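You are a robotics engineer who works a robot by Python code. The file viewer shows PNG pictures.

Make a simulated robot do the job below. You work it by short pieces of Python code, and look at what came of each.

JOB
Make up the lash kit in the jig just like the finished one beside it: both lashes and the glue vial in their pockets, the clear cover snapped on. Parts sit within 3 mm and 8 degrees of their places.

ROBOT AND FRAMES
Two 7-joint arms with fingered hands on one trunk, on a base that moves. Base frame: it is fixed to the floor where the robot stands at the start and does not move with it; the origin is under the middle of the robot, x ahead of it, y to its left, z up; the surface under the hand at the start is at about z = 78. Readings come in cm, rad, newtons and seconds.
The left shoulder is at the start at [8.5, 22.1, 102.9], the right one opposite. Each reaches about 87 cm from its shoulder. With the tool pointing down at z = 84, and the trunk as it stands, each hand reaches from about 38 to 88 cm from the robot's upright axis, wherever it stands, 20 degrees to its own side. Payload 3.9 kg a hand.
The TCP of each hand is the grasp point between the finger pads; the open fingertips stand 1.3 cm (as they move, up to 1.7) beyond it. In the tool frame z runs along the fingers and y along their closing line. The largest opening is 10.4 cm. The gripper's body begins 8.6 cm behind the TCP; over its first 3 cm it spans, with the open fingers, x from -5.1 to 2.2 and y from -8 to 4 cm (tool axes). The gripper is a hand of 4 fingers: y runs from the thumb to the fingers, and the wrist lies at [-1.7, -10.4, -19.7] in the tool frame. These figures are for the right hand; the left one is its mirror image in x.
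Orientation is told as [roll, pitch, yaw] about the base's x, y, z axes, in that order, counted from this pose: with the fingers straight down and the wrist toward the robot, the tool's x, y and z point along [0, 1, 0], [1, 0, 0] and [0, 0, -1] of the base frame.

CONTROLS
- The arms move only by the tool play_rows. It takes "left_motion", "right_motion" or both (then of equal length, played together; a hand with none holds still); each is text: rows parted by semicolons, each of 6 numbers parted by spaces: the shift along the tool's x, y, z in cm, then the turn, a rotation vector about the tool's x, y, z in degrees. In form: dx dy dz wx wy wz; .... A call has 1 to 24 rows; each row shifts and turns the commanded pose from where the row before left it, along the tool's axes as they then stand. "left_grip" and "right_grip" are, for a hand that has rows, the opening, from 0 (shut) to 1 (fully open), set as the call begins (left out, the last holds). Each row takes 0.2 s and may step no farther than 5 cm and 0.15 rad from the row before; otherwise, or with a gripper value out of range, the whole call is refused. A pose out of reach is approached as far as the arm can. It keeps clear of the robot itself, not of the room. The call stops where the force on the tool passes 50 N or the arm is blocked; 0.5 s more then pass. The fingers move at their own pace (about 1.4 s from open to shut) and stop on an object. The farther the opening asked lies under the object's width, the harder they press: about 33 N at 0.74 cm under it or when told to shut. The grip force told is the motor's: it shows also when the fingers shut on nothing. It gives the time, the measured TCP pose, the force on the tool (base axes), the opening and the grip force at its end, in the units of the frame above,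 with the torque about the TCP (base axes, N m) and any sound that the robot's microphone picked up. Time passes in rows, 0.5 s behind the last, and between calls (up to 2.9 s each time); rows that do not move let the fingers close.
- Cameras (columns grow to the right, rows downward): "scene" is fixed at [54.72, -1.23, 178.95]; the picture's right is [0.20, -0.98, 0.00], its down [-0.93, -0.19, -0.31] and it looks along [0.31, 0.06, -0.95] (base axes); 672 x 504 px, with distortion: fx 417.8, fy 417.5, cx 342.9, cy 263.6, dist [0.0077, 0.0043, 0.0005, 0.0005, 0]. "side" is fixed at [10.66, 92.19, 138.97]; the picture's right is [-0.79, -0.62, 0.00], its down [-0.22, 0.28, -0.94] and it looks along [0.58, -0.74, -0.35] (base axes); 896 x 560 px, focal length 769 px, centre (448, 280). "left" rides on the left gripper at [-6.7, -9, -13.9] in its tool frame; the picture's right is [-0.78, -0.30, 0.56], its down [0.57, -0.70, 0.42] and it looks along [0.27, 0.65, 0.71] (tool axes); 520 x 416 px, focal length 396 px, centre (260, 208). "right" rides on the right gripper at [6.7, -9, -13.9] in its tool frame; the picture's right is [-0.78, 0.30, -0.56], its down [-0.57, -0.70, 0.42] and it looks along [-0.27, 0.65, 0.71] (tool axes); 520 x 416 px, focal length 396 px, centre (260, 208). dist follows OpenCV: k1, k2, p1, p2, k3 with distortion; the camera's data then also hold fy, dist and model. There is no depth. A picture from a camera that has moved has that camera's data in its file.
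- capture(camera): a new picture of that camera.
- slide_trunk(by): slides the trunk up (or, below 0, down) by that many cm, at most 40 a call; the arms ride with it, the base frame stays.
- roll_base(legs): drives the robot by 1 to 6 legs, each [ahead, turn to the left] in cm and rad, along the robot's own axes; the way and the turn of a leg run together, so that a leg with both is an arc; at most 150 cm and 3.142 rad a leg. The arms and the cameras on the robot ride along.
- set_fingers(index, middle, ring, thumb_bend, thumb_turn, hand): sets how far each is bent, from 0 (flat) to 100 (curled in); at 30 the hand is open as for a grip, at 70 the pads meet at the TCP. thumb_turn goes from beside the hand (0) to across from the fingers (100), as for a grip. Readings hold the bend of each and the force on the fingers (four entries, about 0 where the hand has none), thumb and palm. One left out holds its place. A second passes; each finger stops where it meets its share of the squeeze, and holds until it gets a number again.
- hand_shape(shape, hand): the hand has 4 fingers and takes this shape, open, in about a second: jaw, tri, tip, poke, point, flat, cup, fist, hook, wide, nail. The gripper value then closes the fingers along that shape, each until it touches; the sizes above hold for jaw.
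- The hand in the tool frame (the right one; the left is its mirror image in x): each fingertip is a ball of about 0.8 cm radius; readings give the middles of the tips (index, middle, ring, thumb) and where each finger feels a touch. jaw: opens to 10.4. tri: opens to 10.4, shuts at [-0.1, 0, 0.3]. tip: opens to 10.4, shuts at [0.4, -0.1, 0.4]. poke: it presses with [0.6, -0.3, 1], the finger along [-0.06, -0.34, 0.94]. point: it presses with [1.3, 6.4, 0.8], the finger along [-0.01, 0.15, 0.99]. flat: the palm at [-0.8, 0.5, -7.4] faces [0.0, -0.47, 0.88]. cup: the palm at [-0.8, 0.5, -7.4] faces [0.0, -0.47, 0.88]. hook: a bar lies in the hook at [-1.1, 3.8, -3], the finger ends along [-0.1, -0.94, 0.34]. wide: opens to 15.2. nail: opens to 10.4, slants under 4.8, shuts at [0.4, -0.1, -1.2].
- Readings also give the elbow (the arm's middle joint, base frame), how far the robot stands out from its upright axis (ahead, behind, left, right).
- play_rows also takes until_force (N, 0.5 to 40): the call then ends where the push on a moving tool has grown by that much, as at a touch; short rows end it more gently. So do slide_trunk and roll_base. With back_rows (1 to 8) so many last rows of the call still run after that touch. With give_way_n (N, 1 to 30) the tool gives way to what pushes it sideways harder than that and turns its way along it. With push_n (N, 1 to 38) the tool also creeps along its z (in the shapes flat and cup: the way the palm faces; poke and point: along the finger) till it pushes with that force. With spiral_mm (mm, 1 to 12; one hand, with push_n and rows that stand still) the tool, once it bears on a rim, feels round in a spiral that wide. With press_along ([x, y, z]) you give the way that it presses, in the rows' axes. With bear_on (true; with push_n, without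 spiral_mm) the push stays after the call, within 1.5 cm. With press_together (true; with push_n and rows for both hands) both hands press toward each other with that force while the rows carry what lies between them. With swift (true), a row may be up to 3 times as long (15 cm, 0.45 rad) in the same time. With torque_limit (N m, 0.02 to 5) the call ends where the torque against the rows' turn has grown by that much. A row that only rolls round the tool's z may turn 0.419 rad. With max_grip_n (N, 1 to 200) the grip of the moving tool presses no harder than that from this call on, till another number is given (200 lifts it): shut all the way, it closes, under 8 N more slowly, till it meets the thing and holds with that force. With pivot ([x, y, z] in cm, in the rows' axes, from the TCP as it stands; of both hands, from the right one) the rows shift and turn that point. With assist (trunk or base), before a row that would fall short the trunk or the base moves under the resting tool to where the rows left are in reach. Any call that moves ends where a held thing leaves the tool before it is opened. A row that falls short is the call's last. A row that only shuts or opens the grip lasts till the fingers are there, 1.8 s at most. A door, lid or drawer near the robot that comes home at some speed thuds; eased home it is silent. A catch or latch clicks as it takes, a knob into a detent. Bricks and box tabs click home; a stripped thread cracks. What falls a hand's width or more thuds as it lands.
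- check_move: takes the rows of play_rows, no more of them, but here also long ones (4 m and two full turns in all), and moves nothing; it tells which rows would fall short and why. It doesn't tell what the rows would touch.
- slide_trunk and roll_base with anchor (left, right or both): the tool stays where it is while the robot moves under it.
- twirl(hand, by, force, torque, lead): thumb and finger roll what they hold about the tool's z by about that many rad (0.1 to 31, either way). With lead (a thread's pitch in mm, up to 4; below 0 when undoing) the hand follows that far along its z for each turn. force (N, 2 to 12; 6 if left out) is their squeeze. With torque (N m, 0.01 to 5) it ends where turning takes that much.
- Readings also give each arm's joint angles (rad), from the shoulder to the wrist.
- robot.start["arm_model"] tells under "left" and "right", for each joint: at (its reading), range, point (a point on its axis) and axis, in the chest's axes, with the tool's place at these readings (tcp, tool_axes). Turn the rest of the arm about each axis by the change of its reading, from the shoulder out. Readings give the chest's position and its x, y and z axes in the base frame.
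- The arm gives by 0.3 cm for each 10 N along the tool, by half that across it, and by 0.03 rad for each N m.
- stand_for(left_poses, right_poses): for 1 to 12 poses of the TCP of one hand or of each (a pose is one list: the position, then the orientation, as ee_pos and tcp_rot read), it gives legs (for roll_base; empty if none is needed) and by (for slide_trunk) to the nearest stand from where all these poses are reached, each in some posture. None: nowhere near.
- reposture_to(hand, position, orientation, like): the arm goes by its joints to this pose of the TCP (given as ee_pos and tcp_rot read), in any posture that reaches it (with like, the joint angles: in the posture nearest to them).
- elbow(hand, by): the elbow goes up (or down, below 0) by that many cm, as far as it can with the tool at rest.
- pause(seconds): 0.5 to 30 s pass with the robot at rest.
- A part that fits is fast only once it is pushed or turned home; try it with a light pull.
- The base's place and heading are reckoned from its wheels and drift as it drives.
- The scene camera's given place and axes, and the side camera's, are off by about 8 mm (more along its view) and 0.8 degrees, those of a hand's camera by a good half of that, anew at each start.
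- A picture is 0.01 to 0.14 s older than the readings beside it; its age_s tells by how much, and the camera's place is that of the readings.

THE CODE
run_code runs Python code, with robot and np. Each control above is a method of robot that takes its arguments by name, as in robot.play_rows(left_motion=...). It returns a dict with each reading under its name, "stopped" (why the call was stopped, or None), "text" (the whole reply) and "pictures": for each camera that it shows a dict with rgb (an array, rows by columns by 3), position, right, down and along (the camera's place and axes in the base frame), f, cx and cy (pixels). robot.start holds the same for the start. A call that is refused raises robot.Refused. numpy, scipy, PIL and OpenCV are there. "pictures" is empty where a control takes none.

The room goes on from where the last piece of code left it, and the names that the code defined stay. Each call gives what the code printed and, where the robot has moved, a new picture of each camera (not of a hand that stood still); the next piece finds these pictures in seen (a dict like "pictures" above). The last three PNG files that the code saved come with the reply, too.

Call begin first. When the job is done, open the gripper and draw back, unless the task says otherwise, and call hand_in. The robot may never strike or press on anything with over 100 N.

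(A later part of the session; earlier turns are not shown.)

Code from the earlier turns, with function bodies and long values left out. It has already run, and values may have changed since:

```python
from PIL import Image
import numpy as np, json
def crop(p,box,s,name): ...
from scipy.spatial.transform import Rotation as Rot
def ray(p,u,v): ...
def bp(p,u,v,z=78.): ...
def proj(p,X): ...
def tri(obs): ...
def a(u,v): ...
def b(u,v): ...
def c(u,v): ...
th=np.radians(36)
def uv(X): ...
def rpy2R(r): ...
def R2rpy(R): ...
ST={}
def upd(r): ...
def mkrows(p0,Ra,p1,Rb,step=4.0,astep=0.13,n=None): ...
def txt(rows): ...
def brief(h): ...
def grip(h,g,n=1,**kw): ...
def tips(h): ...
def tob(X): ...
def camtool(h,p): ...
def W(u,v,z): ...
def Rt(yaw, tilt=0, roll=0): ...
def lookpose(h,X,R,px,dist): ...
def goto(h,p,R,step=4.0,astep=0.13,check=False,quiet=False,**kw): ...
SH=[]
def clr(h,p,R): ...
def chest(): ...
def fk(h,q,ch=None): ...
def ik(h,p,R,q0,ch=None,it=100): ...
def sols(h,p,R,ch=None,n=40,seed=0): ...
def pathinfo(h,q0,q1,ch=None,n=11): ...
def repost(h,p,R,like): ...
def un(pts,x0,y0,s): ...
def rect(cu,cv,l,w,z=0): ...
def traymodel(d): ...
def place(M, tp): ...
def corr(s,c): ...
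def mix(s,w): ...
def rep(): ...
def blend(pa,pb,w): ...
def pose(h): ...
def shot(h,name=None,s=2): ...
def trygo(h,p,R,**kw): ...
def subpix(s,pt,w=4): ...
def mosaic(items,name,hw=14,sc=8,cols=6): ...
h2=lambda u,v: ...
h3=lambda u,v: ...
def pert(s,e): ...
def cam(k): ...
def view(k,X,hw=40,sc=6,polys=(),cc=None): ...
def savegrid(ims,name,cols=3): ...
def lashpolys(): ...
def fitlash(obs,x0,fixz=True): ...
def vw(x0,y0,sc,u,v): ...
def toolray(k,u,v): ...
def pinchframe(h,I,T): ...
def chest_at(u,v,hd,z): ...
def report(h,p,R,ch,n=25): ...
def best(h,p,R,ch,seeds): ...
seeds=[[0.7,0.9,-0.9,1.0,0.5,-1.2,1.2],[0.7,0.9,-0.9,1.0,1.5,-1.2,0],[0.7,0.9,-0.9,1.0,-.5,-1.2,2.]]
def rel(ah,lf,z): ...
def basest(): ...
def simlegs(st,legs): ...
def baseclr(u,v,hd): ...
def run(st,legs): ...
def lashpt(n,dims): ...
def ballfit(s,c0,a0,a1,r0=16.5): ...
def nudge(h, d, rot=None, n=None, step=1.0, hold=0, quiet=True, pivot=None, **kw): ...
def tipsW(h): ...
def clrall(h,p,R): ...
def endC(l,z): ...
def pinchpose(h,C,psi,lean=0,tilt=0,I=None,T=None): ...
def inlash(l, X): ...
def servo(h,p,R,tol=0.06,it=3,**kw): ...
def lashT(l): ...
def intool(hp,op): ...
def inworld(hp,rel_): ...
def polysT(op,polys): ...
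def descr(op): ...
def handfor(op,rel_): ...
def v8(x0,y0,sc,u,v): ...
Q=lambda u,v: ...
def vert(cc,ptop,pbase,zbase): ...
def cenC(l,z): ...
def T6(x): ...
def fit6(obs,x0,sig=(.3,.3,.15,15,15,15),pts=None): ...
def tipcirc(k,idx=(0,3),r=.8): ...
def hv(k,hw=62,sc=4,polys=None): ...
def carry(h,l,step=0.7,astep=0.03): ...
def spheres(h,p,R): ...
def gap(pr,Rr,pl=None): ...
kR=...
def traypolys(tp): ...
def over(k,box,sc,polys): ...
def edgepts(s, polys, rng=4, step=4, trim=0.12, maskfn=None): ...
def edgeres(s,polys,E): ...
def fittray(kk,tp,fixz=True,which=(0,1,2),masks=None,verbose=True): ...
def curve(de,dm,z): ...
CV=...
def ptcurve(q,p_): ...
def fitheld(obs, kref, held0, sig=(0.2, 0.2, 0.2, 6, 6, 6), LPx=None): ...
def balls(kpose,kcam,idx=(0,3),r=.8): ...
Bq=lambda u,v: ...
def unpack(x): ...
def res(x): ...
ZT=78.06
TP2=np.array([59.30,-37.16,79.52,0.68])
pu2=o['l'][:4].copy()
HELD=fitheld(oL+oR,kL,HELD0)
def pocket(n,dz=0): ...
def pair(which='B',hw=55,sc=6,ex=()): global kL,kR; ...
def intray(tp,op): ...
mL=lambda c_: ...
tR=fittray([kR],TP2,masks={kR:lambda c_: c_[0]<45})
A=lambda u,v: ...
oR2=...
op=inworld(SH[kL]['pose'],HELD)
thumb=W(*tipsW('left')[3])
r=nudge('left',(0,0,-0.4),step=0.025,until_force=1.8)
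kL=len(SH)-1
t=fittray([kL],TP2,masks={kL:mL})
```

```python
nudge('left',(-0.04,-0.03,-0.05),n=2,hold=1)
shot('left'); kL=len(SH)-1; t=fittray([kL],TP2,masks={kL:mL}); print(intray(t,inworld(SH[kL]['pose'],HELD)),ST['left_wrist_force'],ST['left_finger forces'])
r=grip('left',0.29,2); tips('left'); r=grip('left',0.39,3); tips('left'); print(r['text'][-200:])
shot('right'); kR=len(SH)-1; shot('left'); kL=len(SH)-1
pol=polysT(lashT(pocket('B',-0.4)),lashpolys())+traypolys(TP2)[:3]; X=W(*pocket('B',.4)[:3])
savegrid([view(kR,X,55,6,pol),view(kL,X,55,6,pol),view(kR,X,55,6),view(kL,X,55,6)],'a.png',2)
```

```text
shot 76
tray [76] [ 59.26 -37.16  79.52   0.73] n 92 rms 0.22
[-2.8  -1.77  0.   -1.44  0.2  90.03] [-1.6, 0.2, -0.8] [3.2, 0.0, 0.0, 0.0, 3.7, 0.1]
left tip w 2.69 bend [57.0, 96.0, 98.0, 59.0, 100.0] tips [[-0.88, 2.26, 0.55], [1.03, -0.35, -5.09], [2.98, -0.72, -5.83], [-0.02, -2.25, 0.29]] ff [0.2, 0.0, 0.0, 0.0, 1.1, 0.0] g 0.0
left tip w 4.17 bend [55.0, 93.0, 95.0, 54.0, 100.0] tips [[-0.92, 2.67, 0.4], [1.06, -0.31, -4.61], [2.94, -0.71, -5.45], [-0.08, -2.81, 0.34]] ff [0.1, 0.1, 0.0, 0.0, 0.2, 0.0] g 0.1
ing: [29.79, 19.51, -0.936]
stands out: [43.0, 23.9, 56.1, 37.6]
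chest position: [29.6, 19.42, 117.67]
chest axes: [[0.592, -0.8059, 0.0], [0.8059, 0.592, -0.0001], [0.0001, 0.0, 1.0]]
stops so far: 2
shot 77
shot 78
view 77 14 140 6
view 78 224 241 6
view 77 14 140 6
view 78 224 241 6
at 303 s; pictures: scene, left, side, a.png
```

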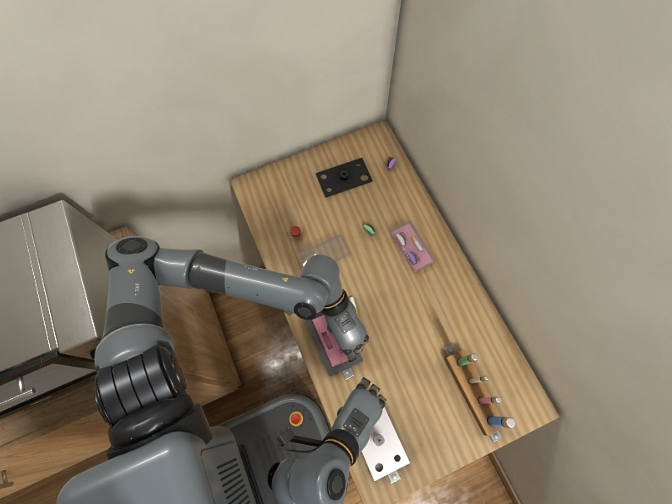

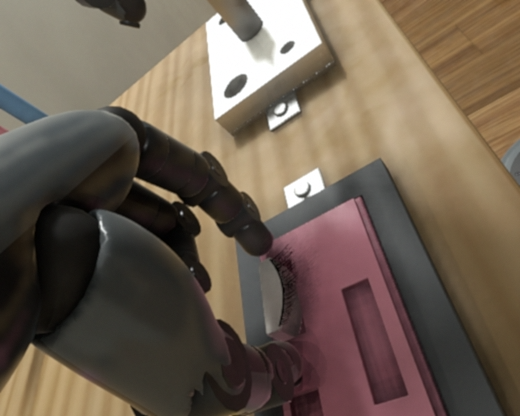

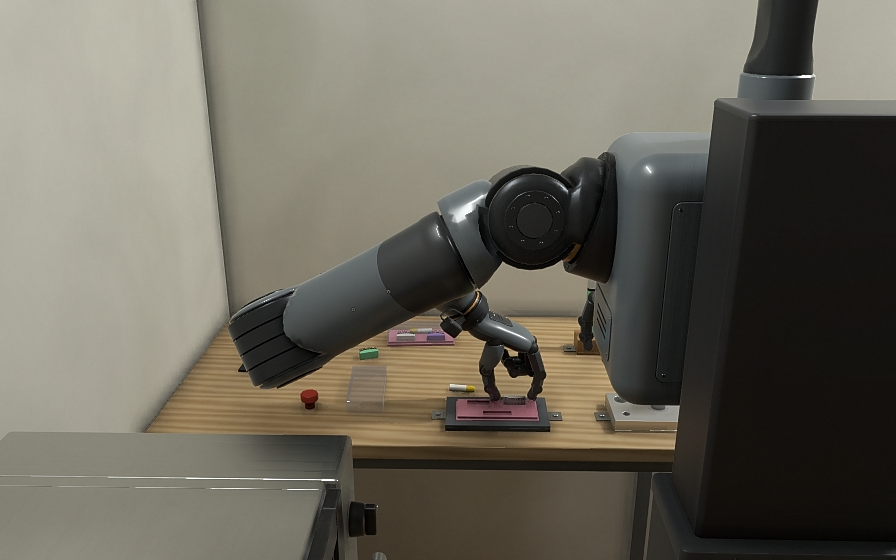

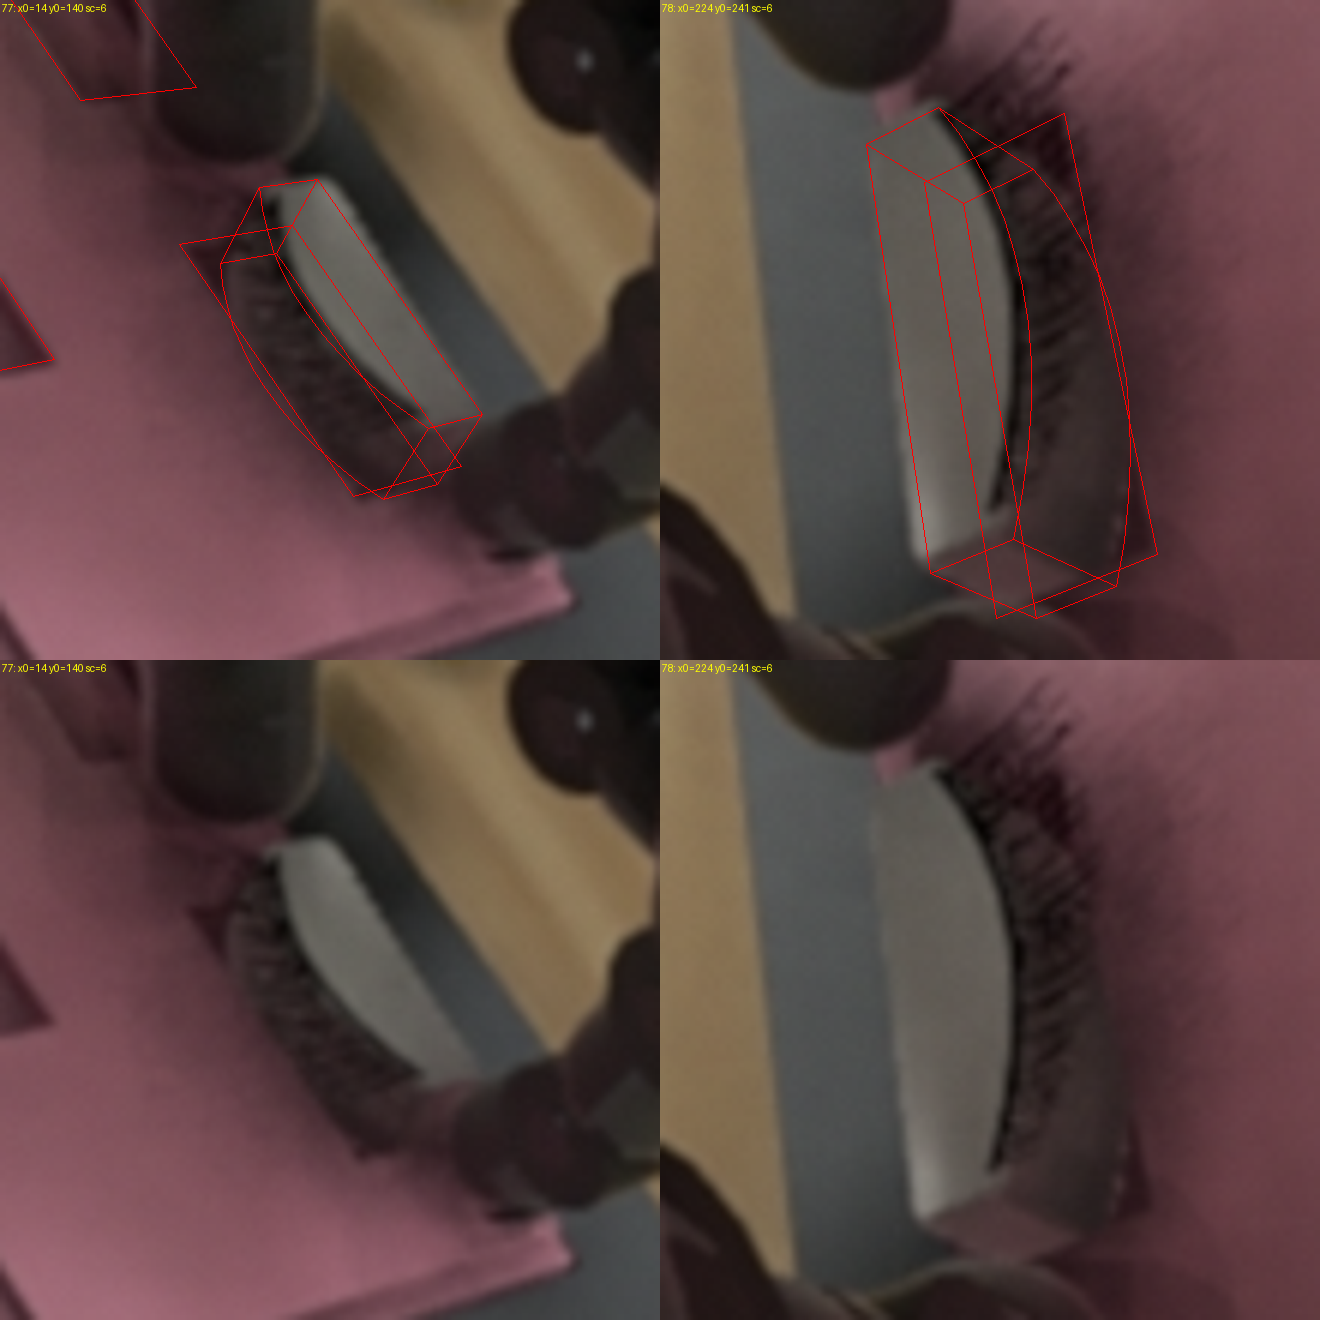

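```python
nudge('left',(0,0,1.0),step=0.25); nudge('left',(2,-2,4),step=1.0)
shot('right'); kR=len(SH)-1; shot('left'); kL=len(SH)-1
savegrid([view(kR,X,42,8,pol),view(kL,X,42,8,pol),view(kR,X,42,8),view(kL,X,42,8)],'a.png',2)
```

```text
shot 79
shot 80
view 79 27 153 8
view 80 313 235 8
view 79 27 153 8
view 80 313 235 8
at 307 s; pictures: scene, left, side, a.png
```

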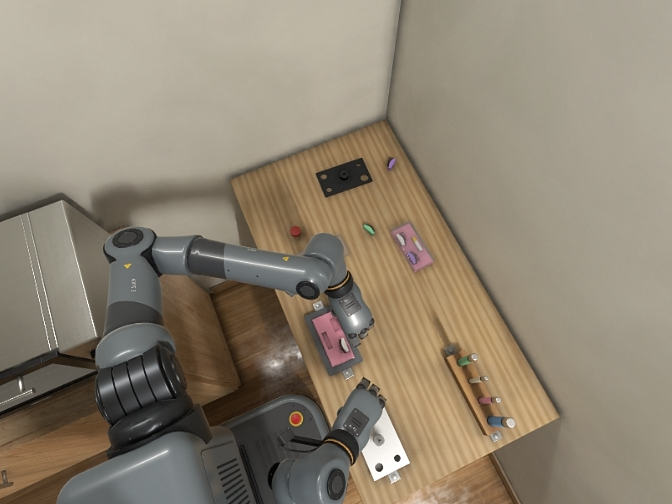

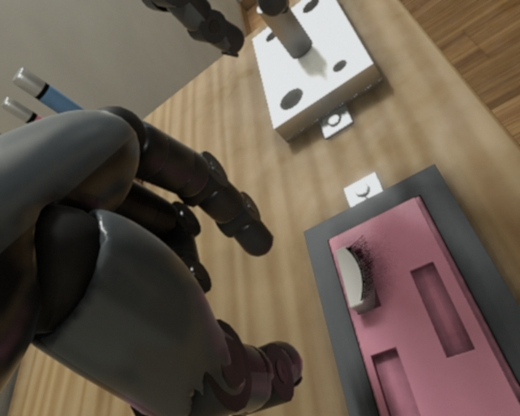

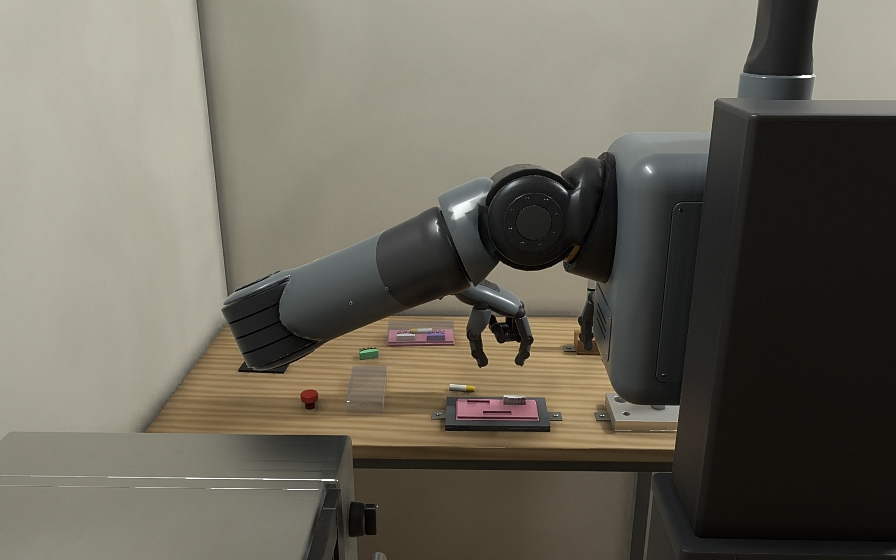

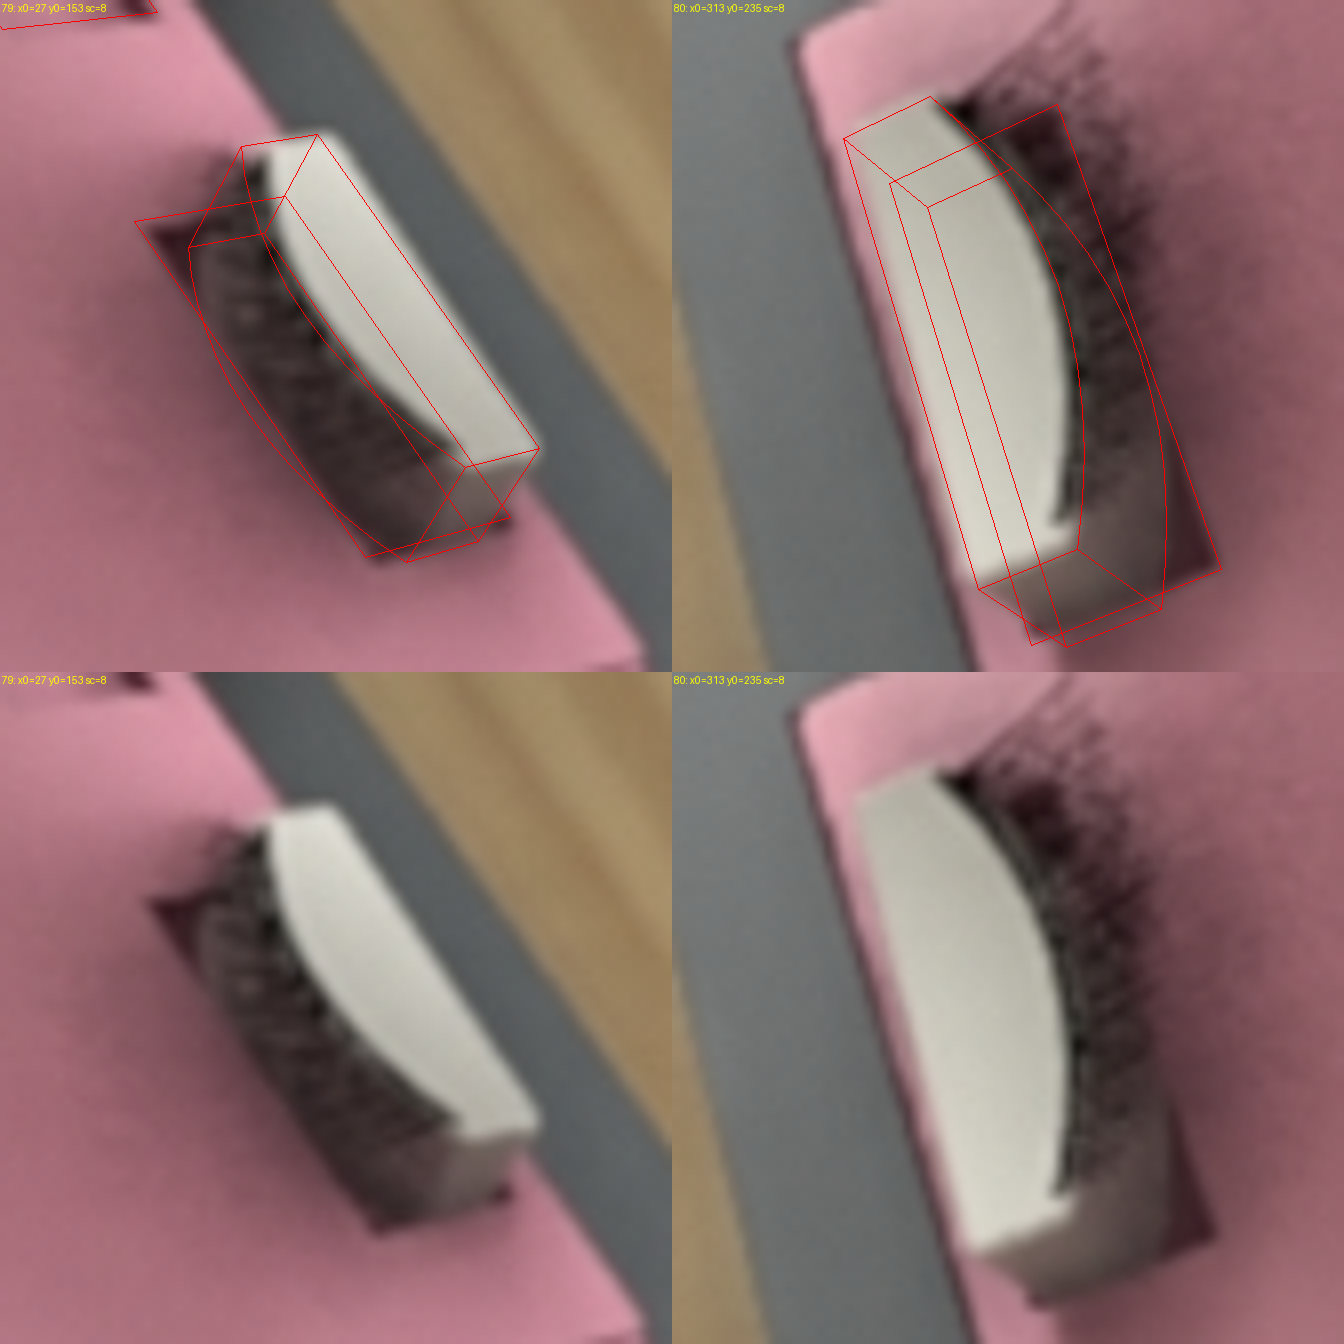

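```python
grip('left',0.44,2); pu2[2]=ZT
for lean in(5,12):
    p,R=pinchpose('left',endC(pu2,ZT+1.05),pu2[3]-90,lean); clrall('left',p,R); print(best('left',p,R,None,seeds))
trygo('left',W(75,-54,88),Rt(-130),astep=.1)
ks_=[]
for pp,R_ in[(W(94,-64,86),Rt(-85)),pinchpose('left',endC(pu2,ZT+5)+W(0,1.5,0),pu2[3]-90,8)]:
    print(clr('left',pp,R_))
    if trygo('left',pp,R_,astep=.1): shot('left'); ks_.append(len(SH)-1); print(ST['left_joint angles'])
savegrid([view(kk,cenC(pu2,79),45,8,[place(P_,pu2) for P_ in lashpolys()]) for kk in ks_],'a.png',2)
```

```text
left wall [13.04 12.69 12.3  10.94  9.15 12.41  8.81 16.81 17.06 17.08 15.83 12.88 14.1  15.28 23.27 17.13] 
back wall [ 2.55  2.33  2.    3.94  5.87  2.49  6.5   7.43  7.89  8.27  7.58  7.38  8.89 10.46  5.96 12.67] 
table [ 0.24  2.04  4.45  3.78  3.94  8.69  8.3   0.13  1.81  4.59  8.29  9.12 11.88 15.22 13.22 19.08]
(None, None)
left wall [13.03 12.48 11.85 10.56  8.77 11.55  8.02 16.81 16.86 16.57 14.93 11.71 12.62 13.37 21.8  14.82] 
back wall [ 2.56  2.49  2.34  4.22  6.15  3.13  7.09  7.42  8.04  8.65  8.25  8.25 10.   11.88  7.06 14.39] 
table [ 0.23  2.01  4.39  3.45  3.3   8.57  7.54  0.15  1.81  4.55  8.15  8.74 11.49 14.84 13.9  18.68]
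(None, None)
left pos [92.39  0.32 88.16] uv [ 74.93 -54.05  88.16] rpy° [  0.17   0.11 -93.85] F [-0.1, 0.5, 0.0] w 4.55 g 0.0 elb uv [ 84.72 -12.37 107.3 ] stop None
clear left wall 12.5 back wall 8.4
left pos [113.66   3.48  85.9 ] uv [ 94.   -63.99  85.9 ] rpy° [ -0.06   0.4  -49.16] F [0.1, 0.2, 0.0] w 4.55 g 0.1 elb uv [ 81.86 -20.88 106.67] stop None
shot 81
[0.431, 1.07, -0.23, 1.168, 1.121, -0.951, -0.054]
clear left wall 8.5 back wall 3.6
left pos [119.62   1.22  83.43] uv [ 97.49 -69.32  83.43] rpy° [-8.19  0.06 -6.65] F [-0.2, -0.5, 0.1] w 4.55 g 0.0 elb uv [ 76.26 -28.24 105.98] stop None
shot 82
[0.709, 0.85, -0.344, 0.723, 0.634, -0.874, 0.749]
view 81 206 206 8
view 82 266 249 8
at 314 s; pictures: scene, left, side, a.png
```

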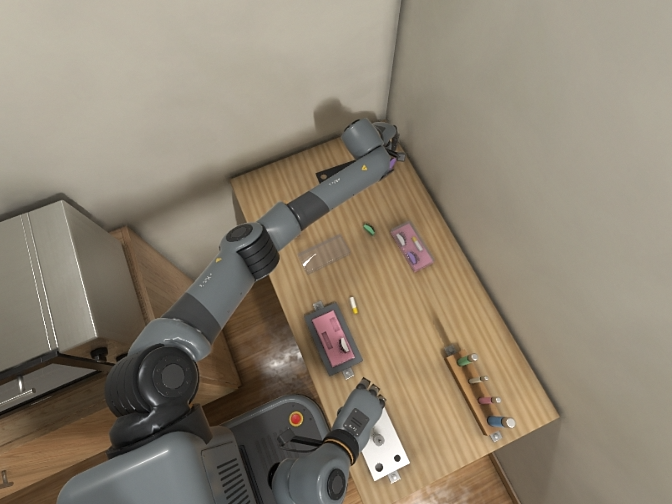

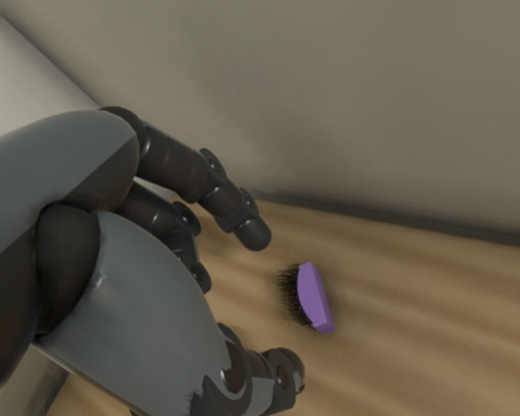

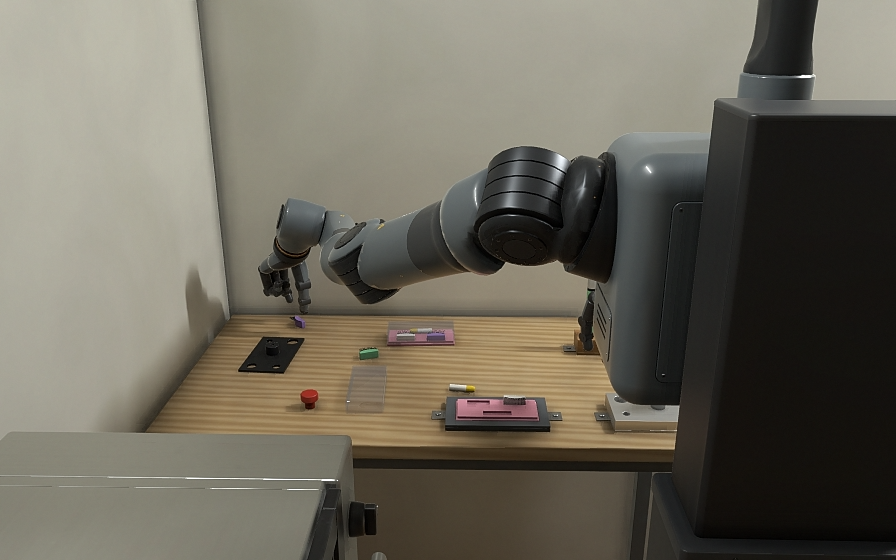

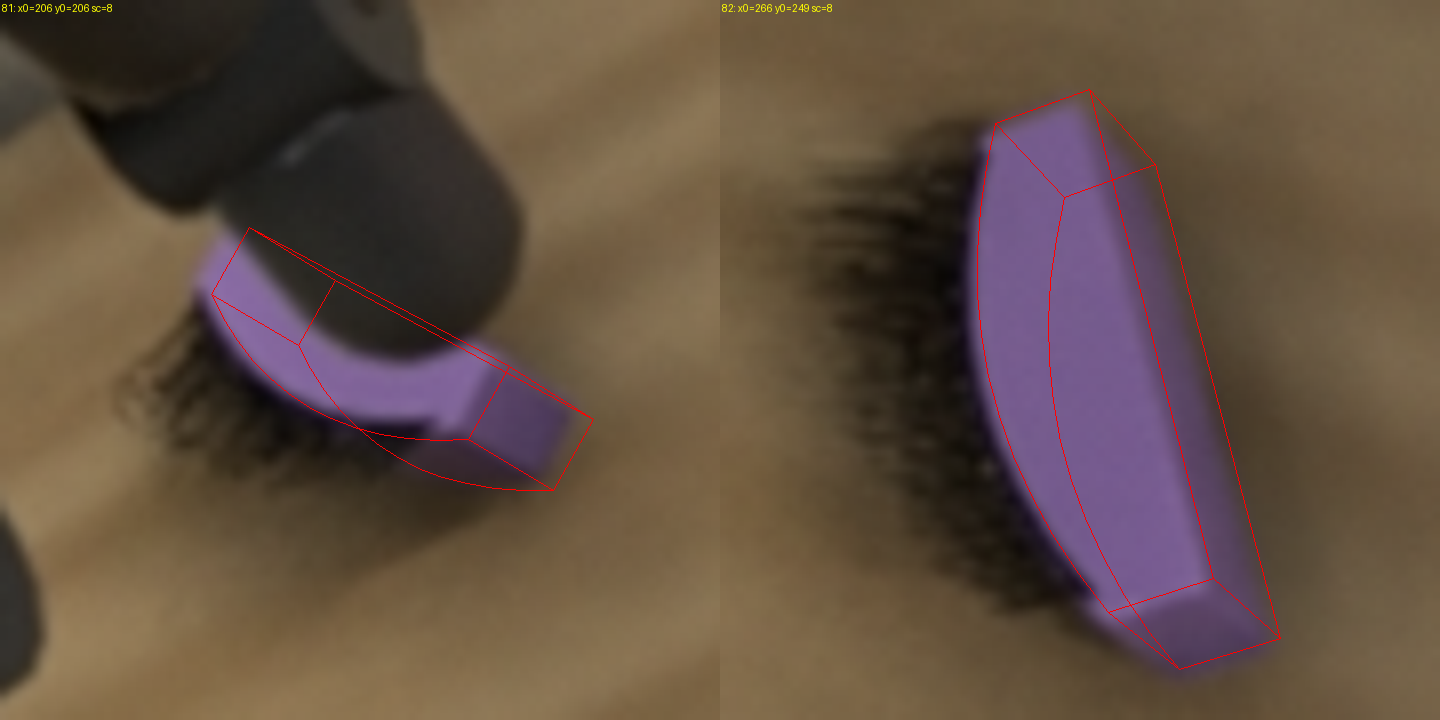

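```python
pr,Rr=pose('right'); trygo('right',pr+[0,0,10],Rr); trygo('right',W(36,-47,108),Rt(-60,10))
nudge('left',(-1,1.5,9),step=1.5)
r=upd(robot.slide_trunk(by=-8)); brief('left'); brief('right'); print(ST['chest position'],r['stopped'])
p,R=pinchpose('left',endC(pu2,ZT+1.05),pu2[3]-90,6); print(best('left',p,R,None,[ST['left_joint angles']]))
if trygo('left',p+W(0,0.6,3.2),R): shot('left'); k=len(SH)-1; print(ST['left_joint angles'])
savegrid([view(k,cenC(pu2,79),48,9,[place(P_,pu2) for P_ in lashpolys()])],'a.png',1)
```

```text
right pos [57.56 -4.55 99.35] uv [ 43.89 -37.51  99.35] rpy° [  0.23 -14.78 -23.72] F [0.0, -0.1, 0.8] w 2.02 g 0.1 elb uv [ 10.13 -21.29  91.41] stop None
right pos [ 56.8  -16.79 108.07] uv [ 36.08 -46.97 108.07] rpy° [ -0.11 -10.08 -23.78] F [0.4, -0.4, -0.5] w 2.02 g 0.0 elb uv [  9.65 -29.17  96.56] stop None
left pos [118.05   1.92  84.54] uv [ 96.63 -67.83  84.54] rpy° [-8.25  0.   -6.7 ] F [0.2, -0.4, 0.2] w 4.55 g 0.0 elb uv [ 79.88 -25.06  99.54] stop None
right pos [ 56.6  -16.86 100.3 ] uv [ 35.88 -46.91 100.3 ] rpy° [ -0.11 -10.14 -23.78] F [-0.2, 0.3, -0.3] w 2.02 g 0.1 elb uv [  9.29 -28.62  88.49] stop None
[29.44, 19.43, 110.08] None
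(np.float64(0.6210610744583757), array([ 0.82,  0.86, -0.41,  0.66,  0.65, -0.92,  0.73]))
left pos [120.25   0.27  82.45] uv [ 97.44 -70.46  82.45] rpy° [-6.3  -0.34 -6.7 ] F [0.4, 1.0, 0.9] w 4.55 g 0.0 elb uv [ 76.95 -29.07 100.69] stop None
shot 83
[0.78, 0.915, -0.367, 0.794, 0.644, -1.011, 0.75]
view 83 251 260 9
at 322 s; pictures: scene, right, left, side, a.png
```

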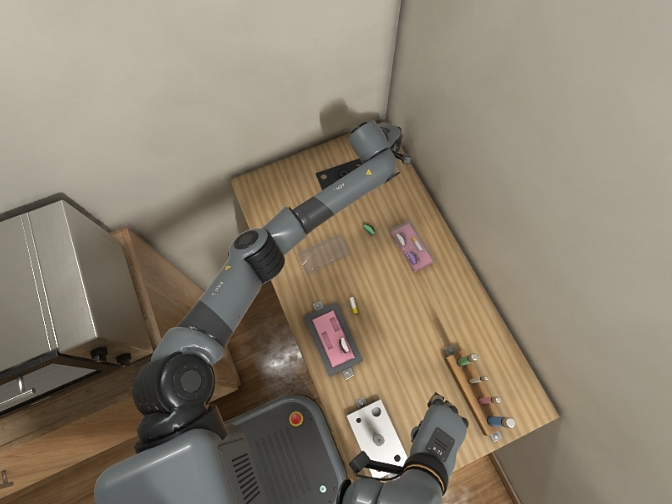

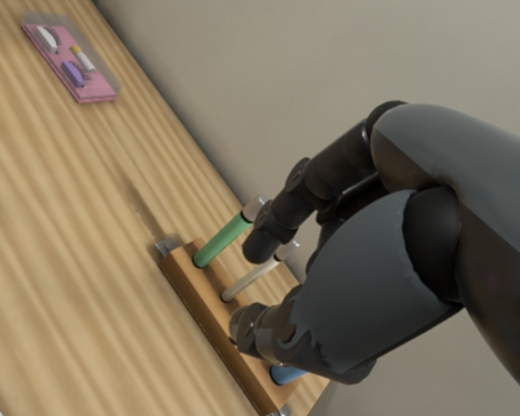

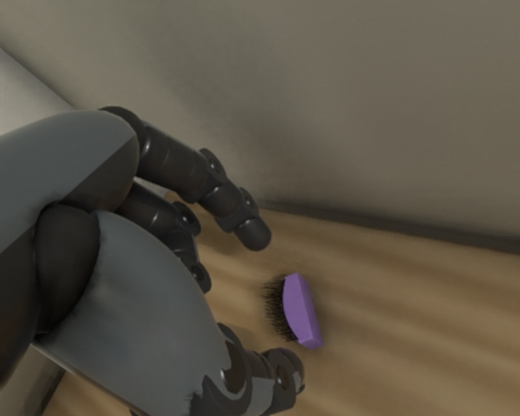

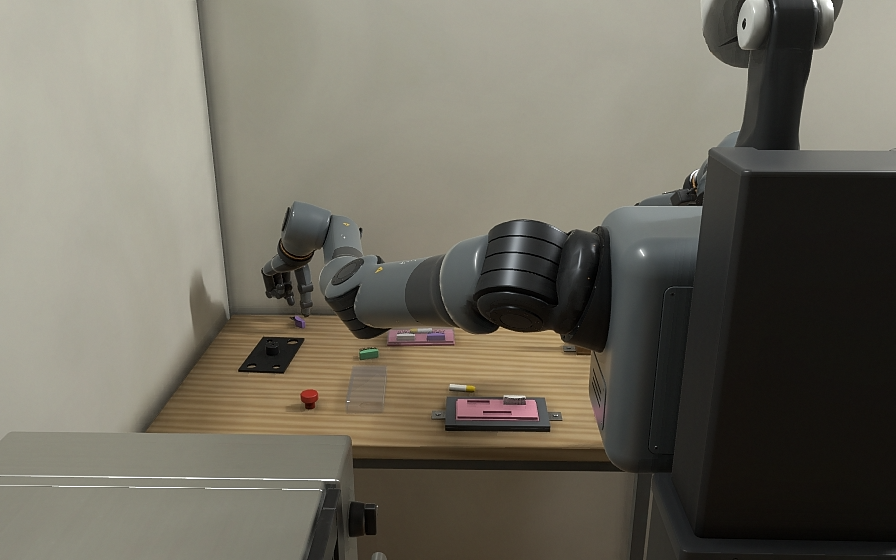

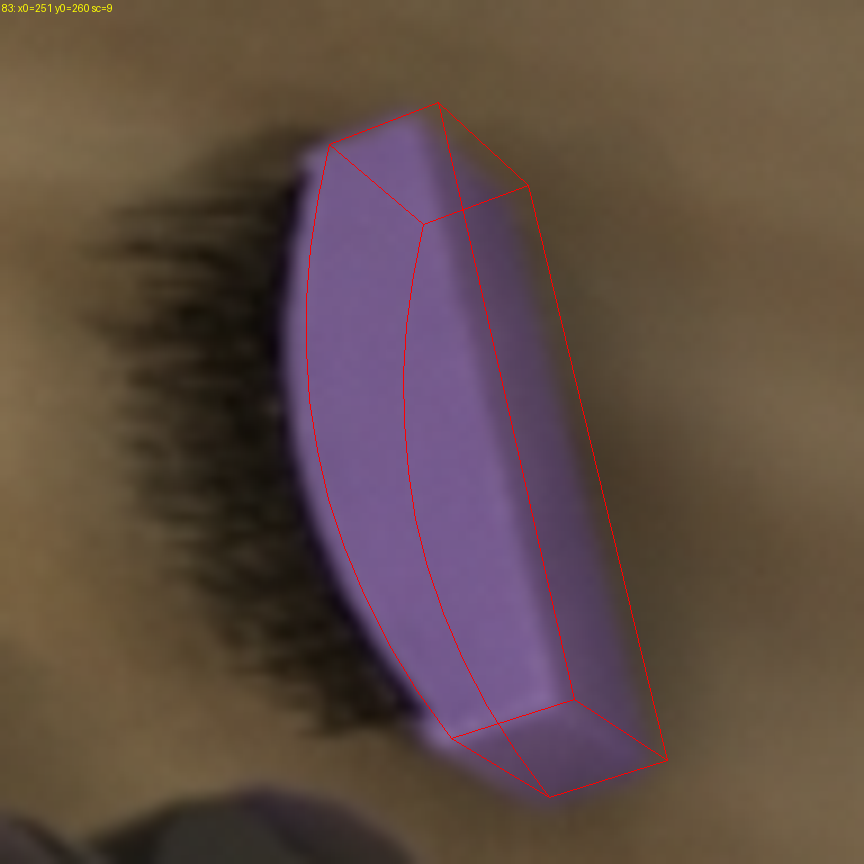

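```python
A=lambda u,v:v8(251,260,9,u,v); Bq=lambda u,v:v8(266,249,8,u-720,v); Cq=lambda u,v:v8(206,206,8,u,v)
ob=[(83,'br',A(417,110)),(83,'fr',A(303,155)),(83,'bl',A(556,705)),(83,'fl',A(425,745)),(83,'bl0',A(655,768)),(83,'fl0',A(535,808)),
(82,'br',Bq(1080,98)),(82,'fr',Bq(982,135)),(82,'bl',Bq(1203,590)),(82,'fl',Bq(1090,620)),(82,'bl0',Bq(1275,648)),(82,'fl0',Bq(1172,680)),
(81,'fr',Cq(194,285)),(81,'bl',Cq(490,357)),(81,'fl',Cq(453,432)),(81,'bl0',Cq(577,412)),(81,'fl0',Cq(537,482))]
fitlash(ob,pu2,fixz=False); pu3=fitlash(ob,pu2); print(fitlash(ob[:6],pu2))
p,R=pinchpose('left',endC(pu3,ZT+1.05),pu3[3]-90,6)
servo('left',p+[0,0,1.6],R); print(inlash(pu3,tipsW('left')[[0,3]]))
r=nudge('left',(0,0,-1.2),step=0.2,until_force=3); print(r['stopped'])
r=nudge('left',(0,0,-0.7),step=0.04,until_force=1.5); print(r['stopped']); tips('left'); print(inlash(pu3,tipsW('left')[[0,3]]))
s=shot('left'); k=len(SH)-1; print(ST['left_wrist_force'],ST['left_finger forces'])
savegrid([view(k,cenC(pu3,79),95,5,[place(P_,pu3) for P_ in lashpolys()]+tipcirc(k))],'a.png',1)
```

```text
lash [ 97.12 -71.04  78.4   37.13] rms 0.6019121208520978
lash [ 97.2  -71.08  78.23  37.18] rms 0.9057653165850493
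lash [ 97.3  -71.08  78.07  37.46] rms 0.36877098164920535
[ 97.3  -71.08  78.07  37.46]
[[-0.03 -3.05  2.58]
 [-0.21  3.29  2.62]]
None
stopped in row 18 (left hand): the force on the tool changed by as much as was asked; the commanded pose now lies on the row's line, as far along as the tool got
left tip w 4.56 bend [53.0, 93.0, 95.0, 54.0, 100.0] tips [[-0.94, 2.9, 0.42], [1.06, -0.31, -4.61], [2.94, -0.71, -5.45], [-0.03, -3.07, 0.33]] ff [0.0, 0.0, 0.1, 0.1, 1.8, 0.1] g 0.0
[[-0.11 -2.98  0.87]
 [-0.31  3.06  0.83]]
shot 84
[0.8, 0.1, 1.1] [0.0, 0.0, 0.0, 0.0, 0.9, 0.0]
view 84 169 200 5
at 330 s; pictures: scene, left, side, a.png
```

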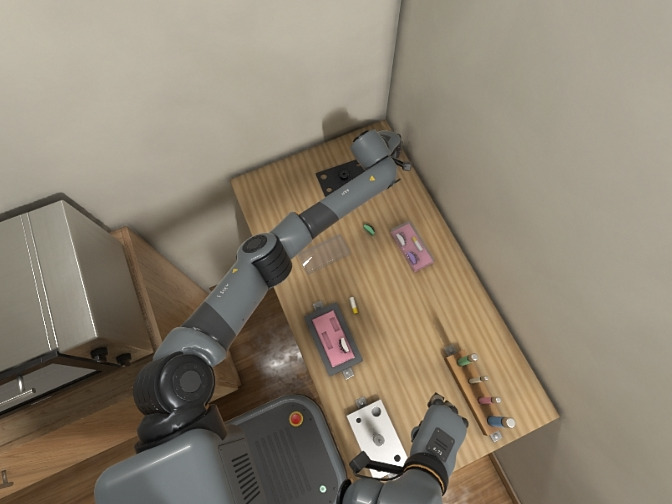

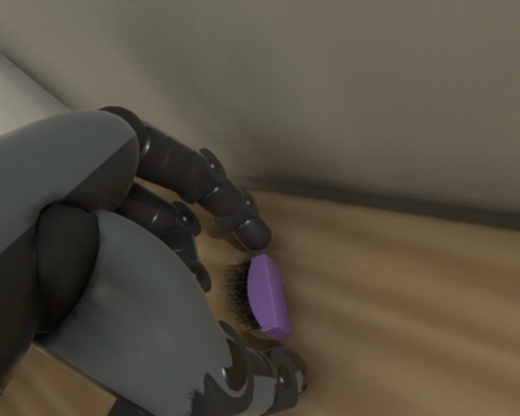

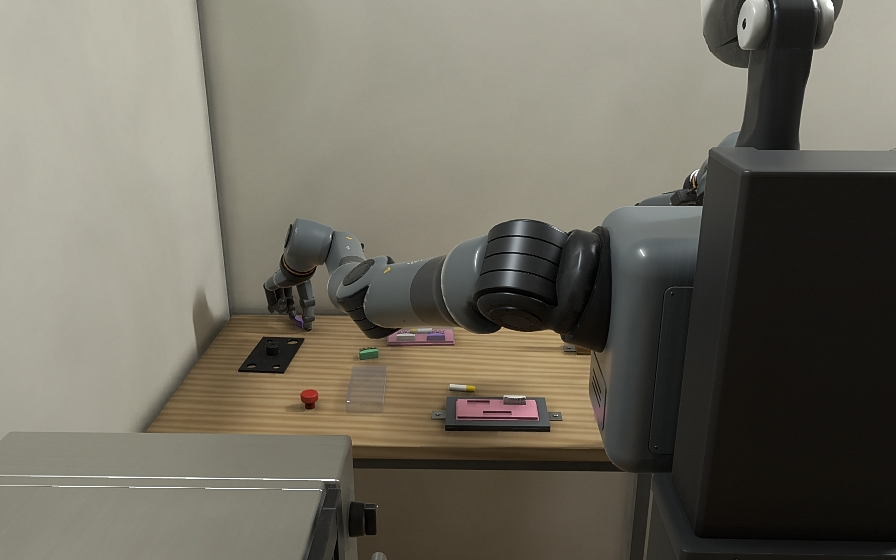

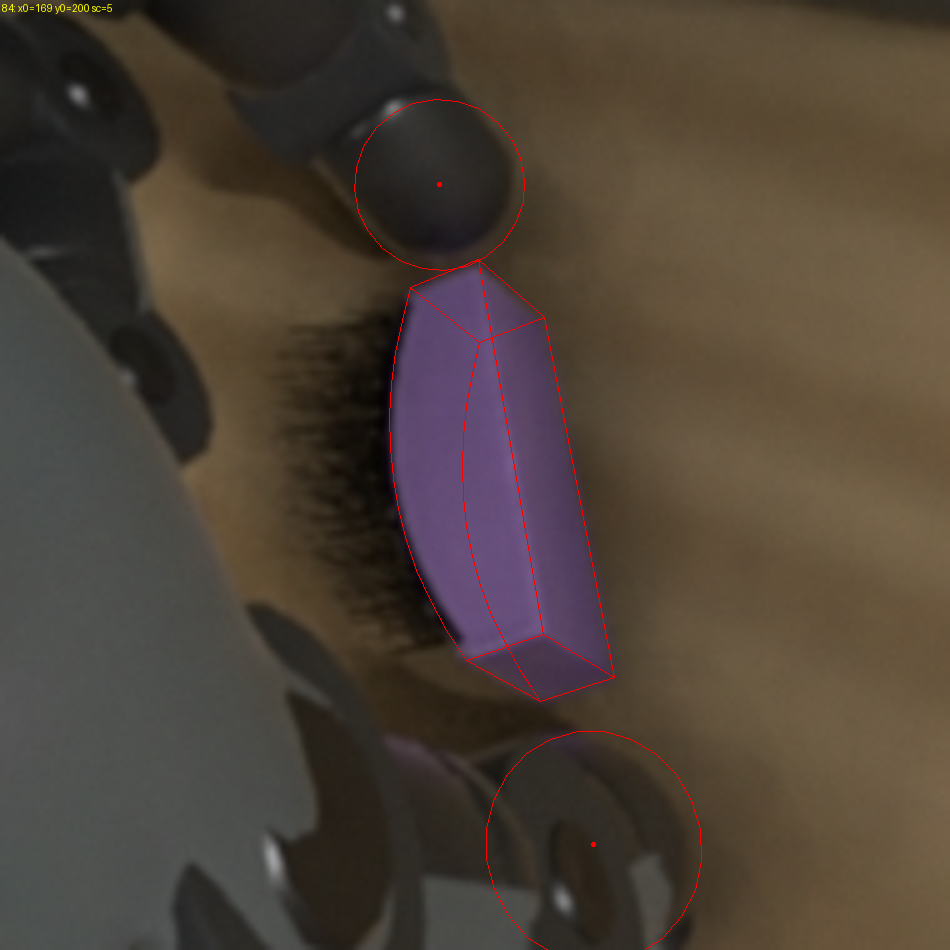

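```python
nudge('left',(0,0,0.1),n=1,hold=1)
grip('left',0.36,2,max_grip_n=2.5); grip('left',0.2,3,max_grip_n=2.5); tips('left'); print(inlash(pu3,tipsW('left')[[0,3]]))
s=shot('left'); k=len(SH)-1; HELD=intool(s['pose'],lashT(pu3))
ims=[hv(k)]
nudge('left',(0,0,0.4),n=2,hold=1)
for i in range(2):
    s=shot('left'); tips('left'); ims.append(hv(len(SH)-1))
    if i<1: r=upd(robot.pause(seconds=5)); print(r['stopped'])
savegrid(ims,'a.png',3)
```

```text
left tip w 2.97 bend [59.0, 96.0, 98.0, 58.0, 100.0] tips [[-0.91, 2.24, 0.36], [1.1, -0.25, -5.08], [3.06, -0.69, -5.69], [-0.03, -2.33, 0.31]] ff [3.0, 0.0, 0.1, 0.0, 3.2, 0.0] g 2.3
[[-0.3  -2.49  0.95]
 [-0.27  2.17  0.86]]
shot 85
view 85 202 239 4
shot 86
left tip w 2.96 bend [58.0, 96.0, 98.0, 58.0, 100.0] tips [[-0.91, 2.24, 0.36], [1.1, -0.25, -5.08], [3.06, -0.69, -5.69], [-0.03, -2.33, 0.31]] ff [3.1, 0.0, 0.1, 0.0, 3.1, 0.0] g 2.8
view 86 202 239 4
None
shot 87
left tip w 2.96 bend [58.0, 96.0, 98.0, 58.0, 100.0] tips [[-0.91, 2.24, 0.36], [1.1, -0.25, -5.08], [3.06, -0.69, -5.69], [-0.03, -2.33, 0.31]] ff [3.2, 0.0, 0.0, 0.0, 3.0, 0.1] g 2.5
view 87 202 239 4
at 341 s; pictures: scene, left, side, a.png
```

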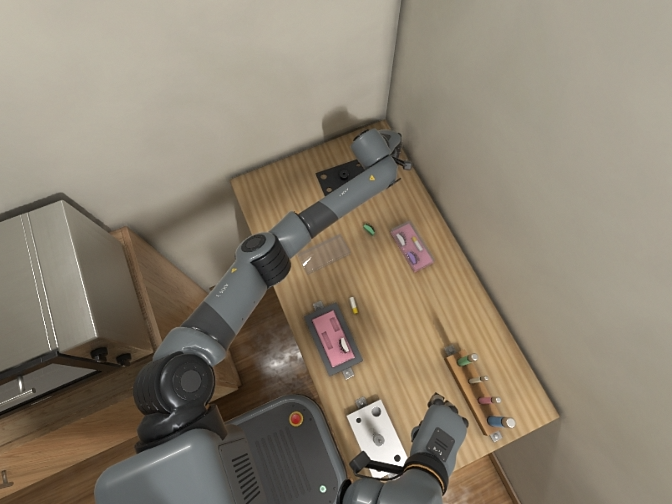

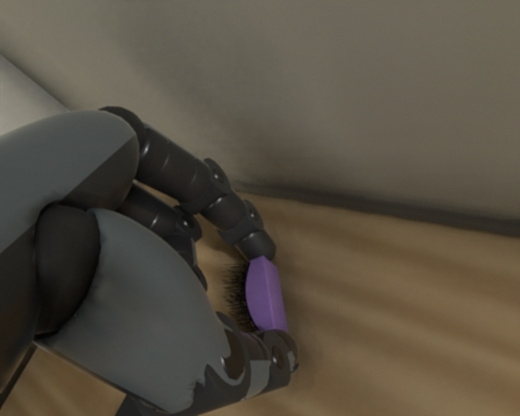

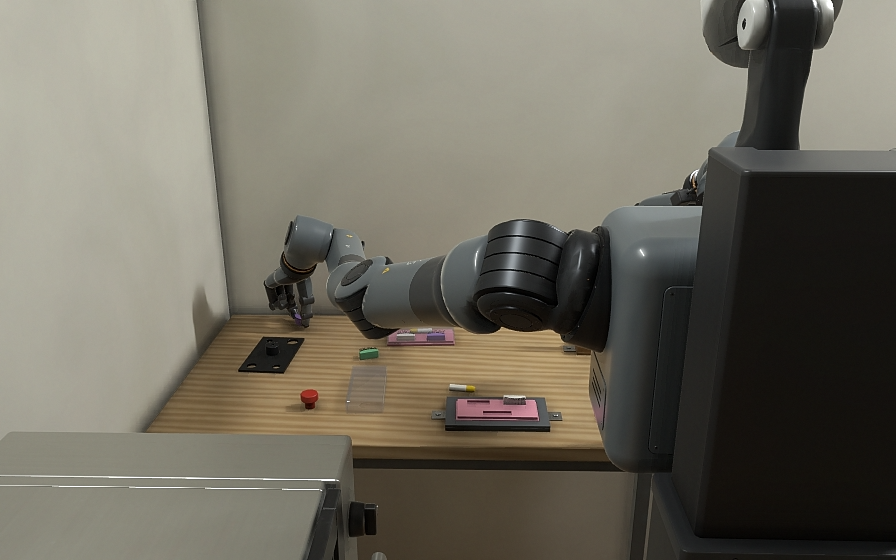

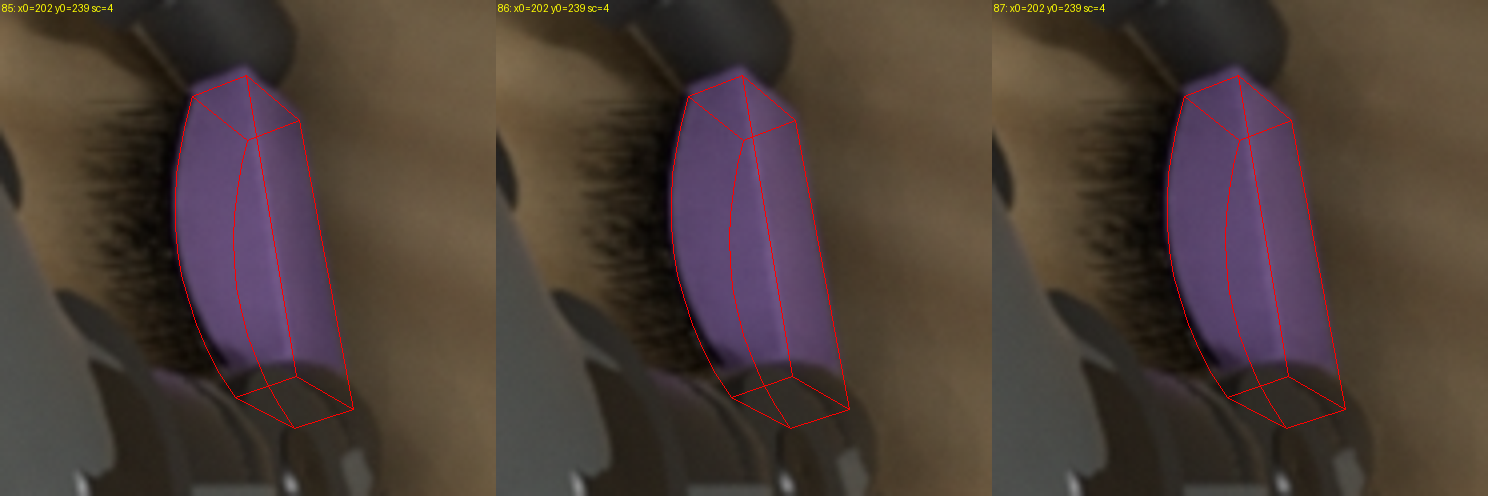

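```python
ims=[]
for l in[(95.5,-70.3,79.2,40),(89.5,-67,79.2,48),(88.3,-58,79.0,62),(87.3,-54,78.7,72)]:
    ok=carry('left',l); shot('left'); ims.append(hv(len(SH)-1))
    if not ok: break
savegrid(ims,'a.png',4)
```

```text
left pos [118.84  -0.41  80.41] uv [ 95.9  -70.18  80.41] rpy° [-6.13 -0.86 -3.61] F [-0.6, 0.3, -0.6] w 2.96 g 2.6 elb uv [ 77.23 -27.66  98.92] stop None
  q [0.707, 0.892, -0.358, 0.887, 0.552, -1.03, 0.894] ff [3.2, 0.0, 0.1, 0.0, 3.1, 0.0] [-0.91, 2.24, 0.36] [-0.03, -2.33, 0.31]
shot 88
view 88 202 239 4
left pos [111.92  -1.43  80.34] uv [ 89.7  -66.94  80.34] rpy° [-6.25 -0.23  4.3 ] F [0.5, 0.1, 0.0] w 2.96 g 2.5 elb uv [ 78.25 -23.94  95.41] stop None
  q [0.501, 0.888, -0.293, 1.283, 0.396, -1.279, 1.21] ff [3.1, 0.0, 0.1, 0.0, 3.0, 0.0] [-0.91, 2.24, 0.36] [-0.03, -2.33, 0.31]
shot 89
view 89 202 239 4
left pos [105.64   5.12  80.14] uv [ 88.47 -57.95  80.14] rpy° [-6.02 -0.46 18.96] F [-0.4, -0.5, 0.0] w 2.96 g 3.2 elb uv [ 79.63 -16.86  93.18] stop None
  q [0.213, 0.913, -0.164, 1.662, 0.293, -1.546, 1.504] ff [3.1, 0.0, 0.1, 0.0, 3.1, 0.0] [-0.91, 2.24, 0.36] [-0.03, -2.33, 0.31]
shot 90
view 90 202 239 4
left pos [102.43   8.12  79.9 ] uv [ 87.64 -53.64  79.9 ] rpy° [-6.36 -0.52 28.42] F [0.5, -0.5, -0.3] w 2.96 g 2.8 elb uv [ 79.83 -14.38  92.11] stop None
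  q [0.115, 0.892, -0.124, 1.787, 0.243, -1.686, 1.66] ff [3.0, 0.0, 0.0, 0.0, 3.1, 0.0] [-0.91, 2.24, 0.36] [-0.03, -2.33, 0.31]
shot 91
view 91 202 239 4
at 351 s; pictures: scene, left, side, a.png
```

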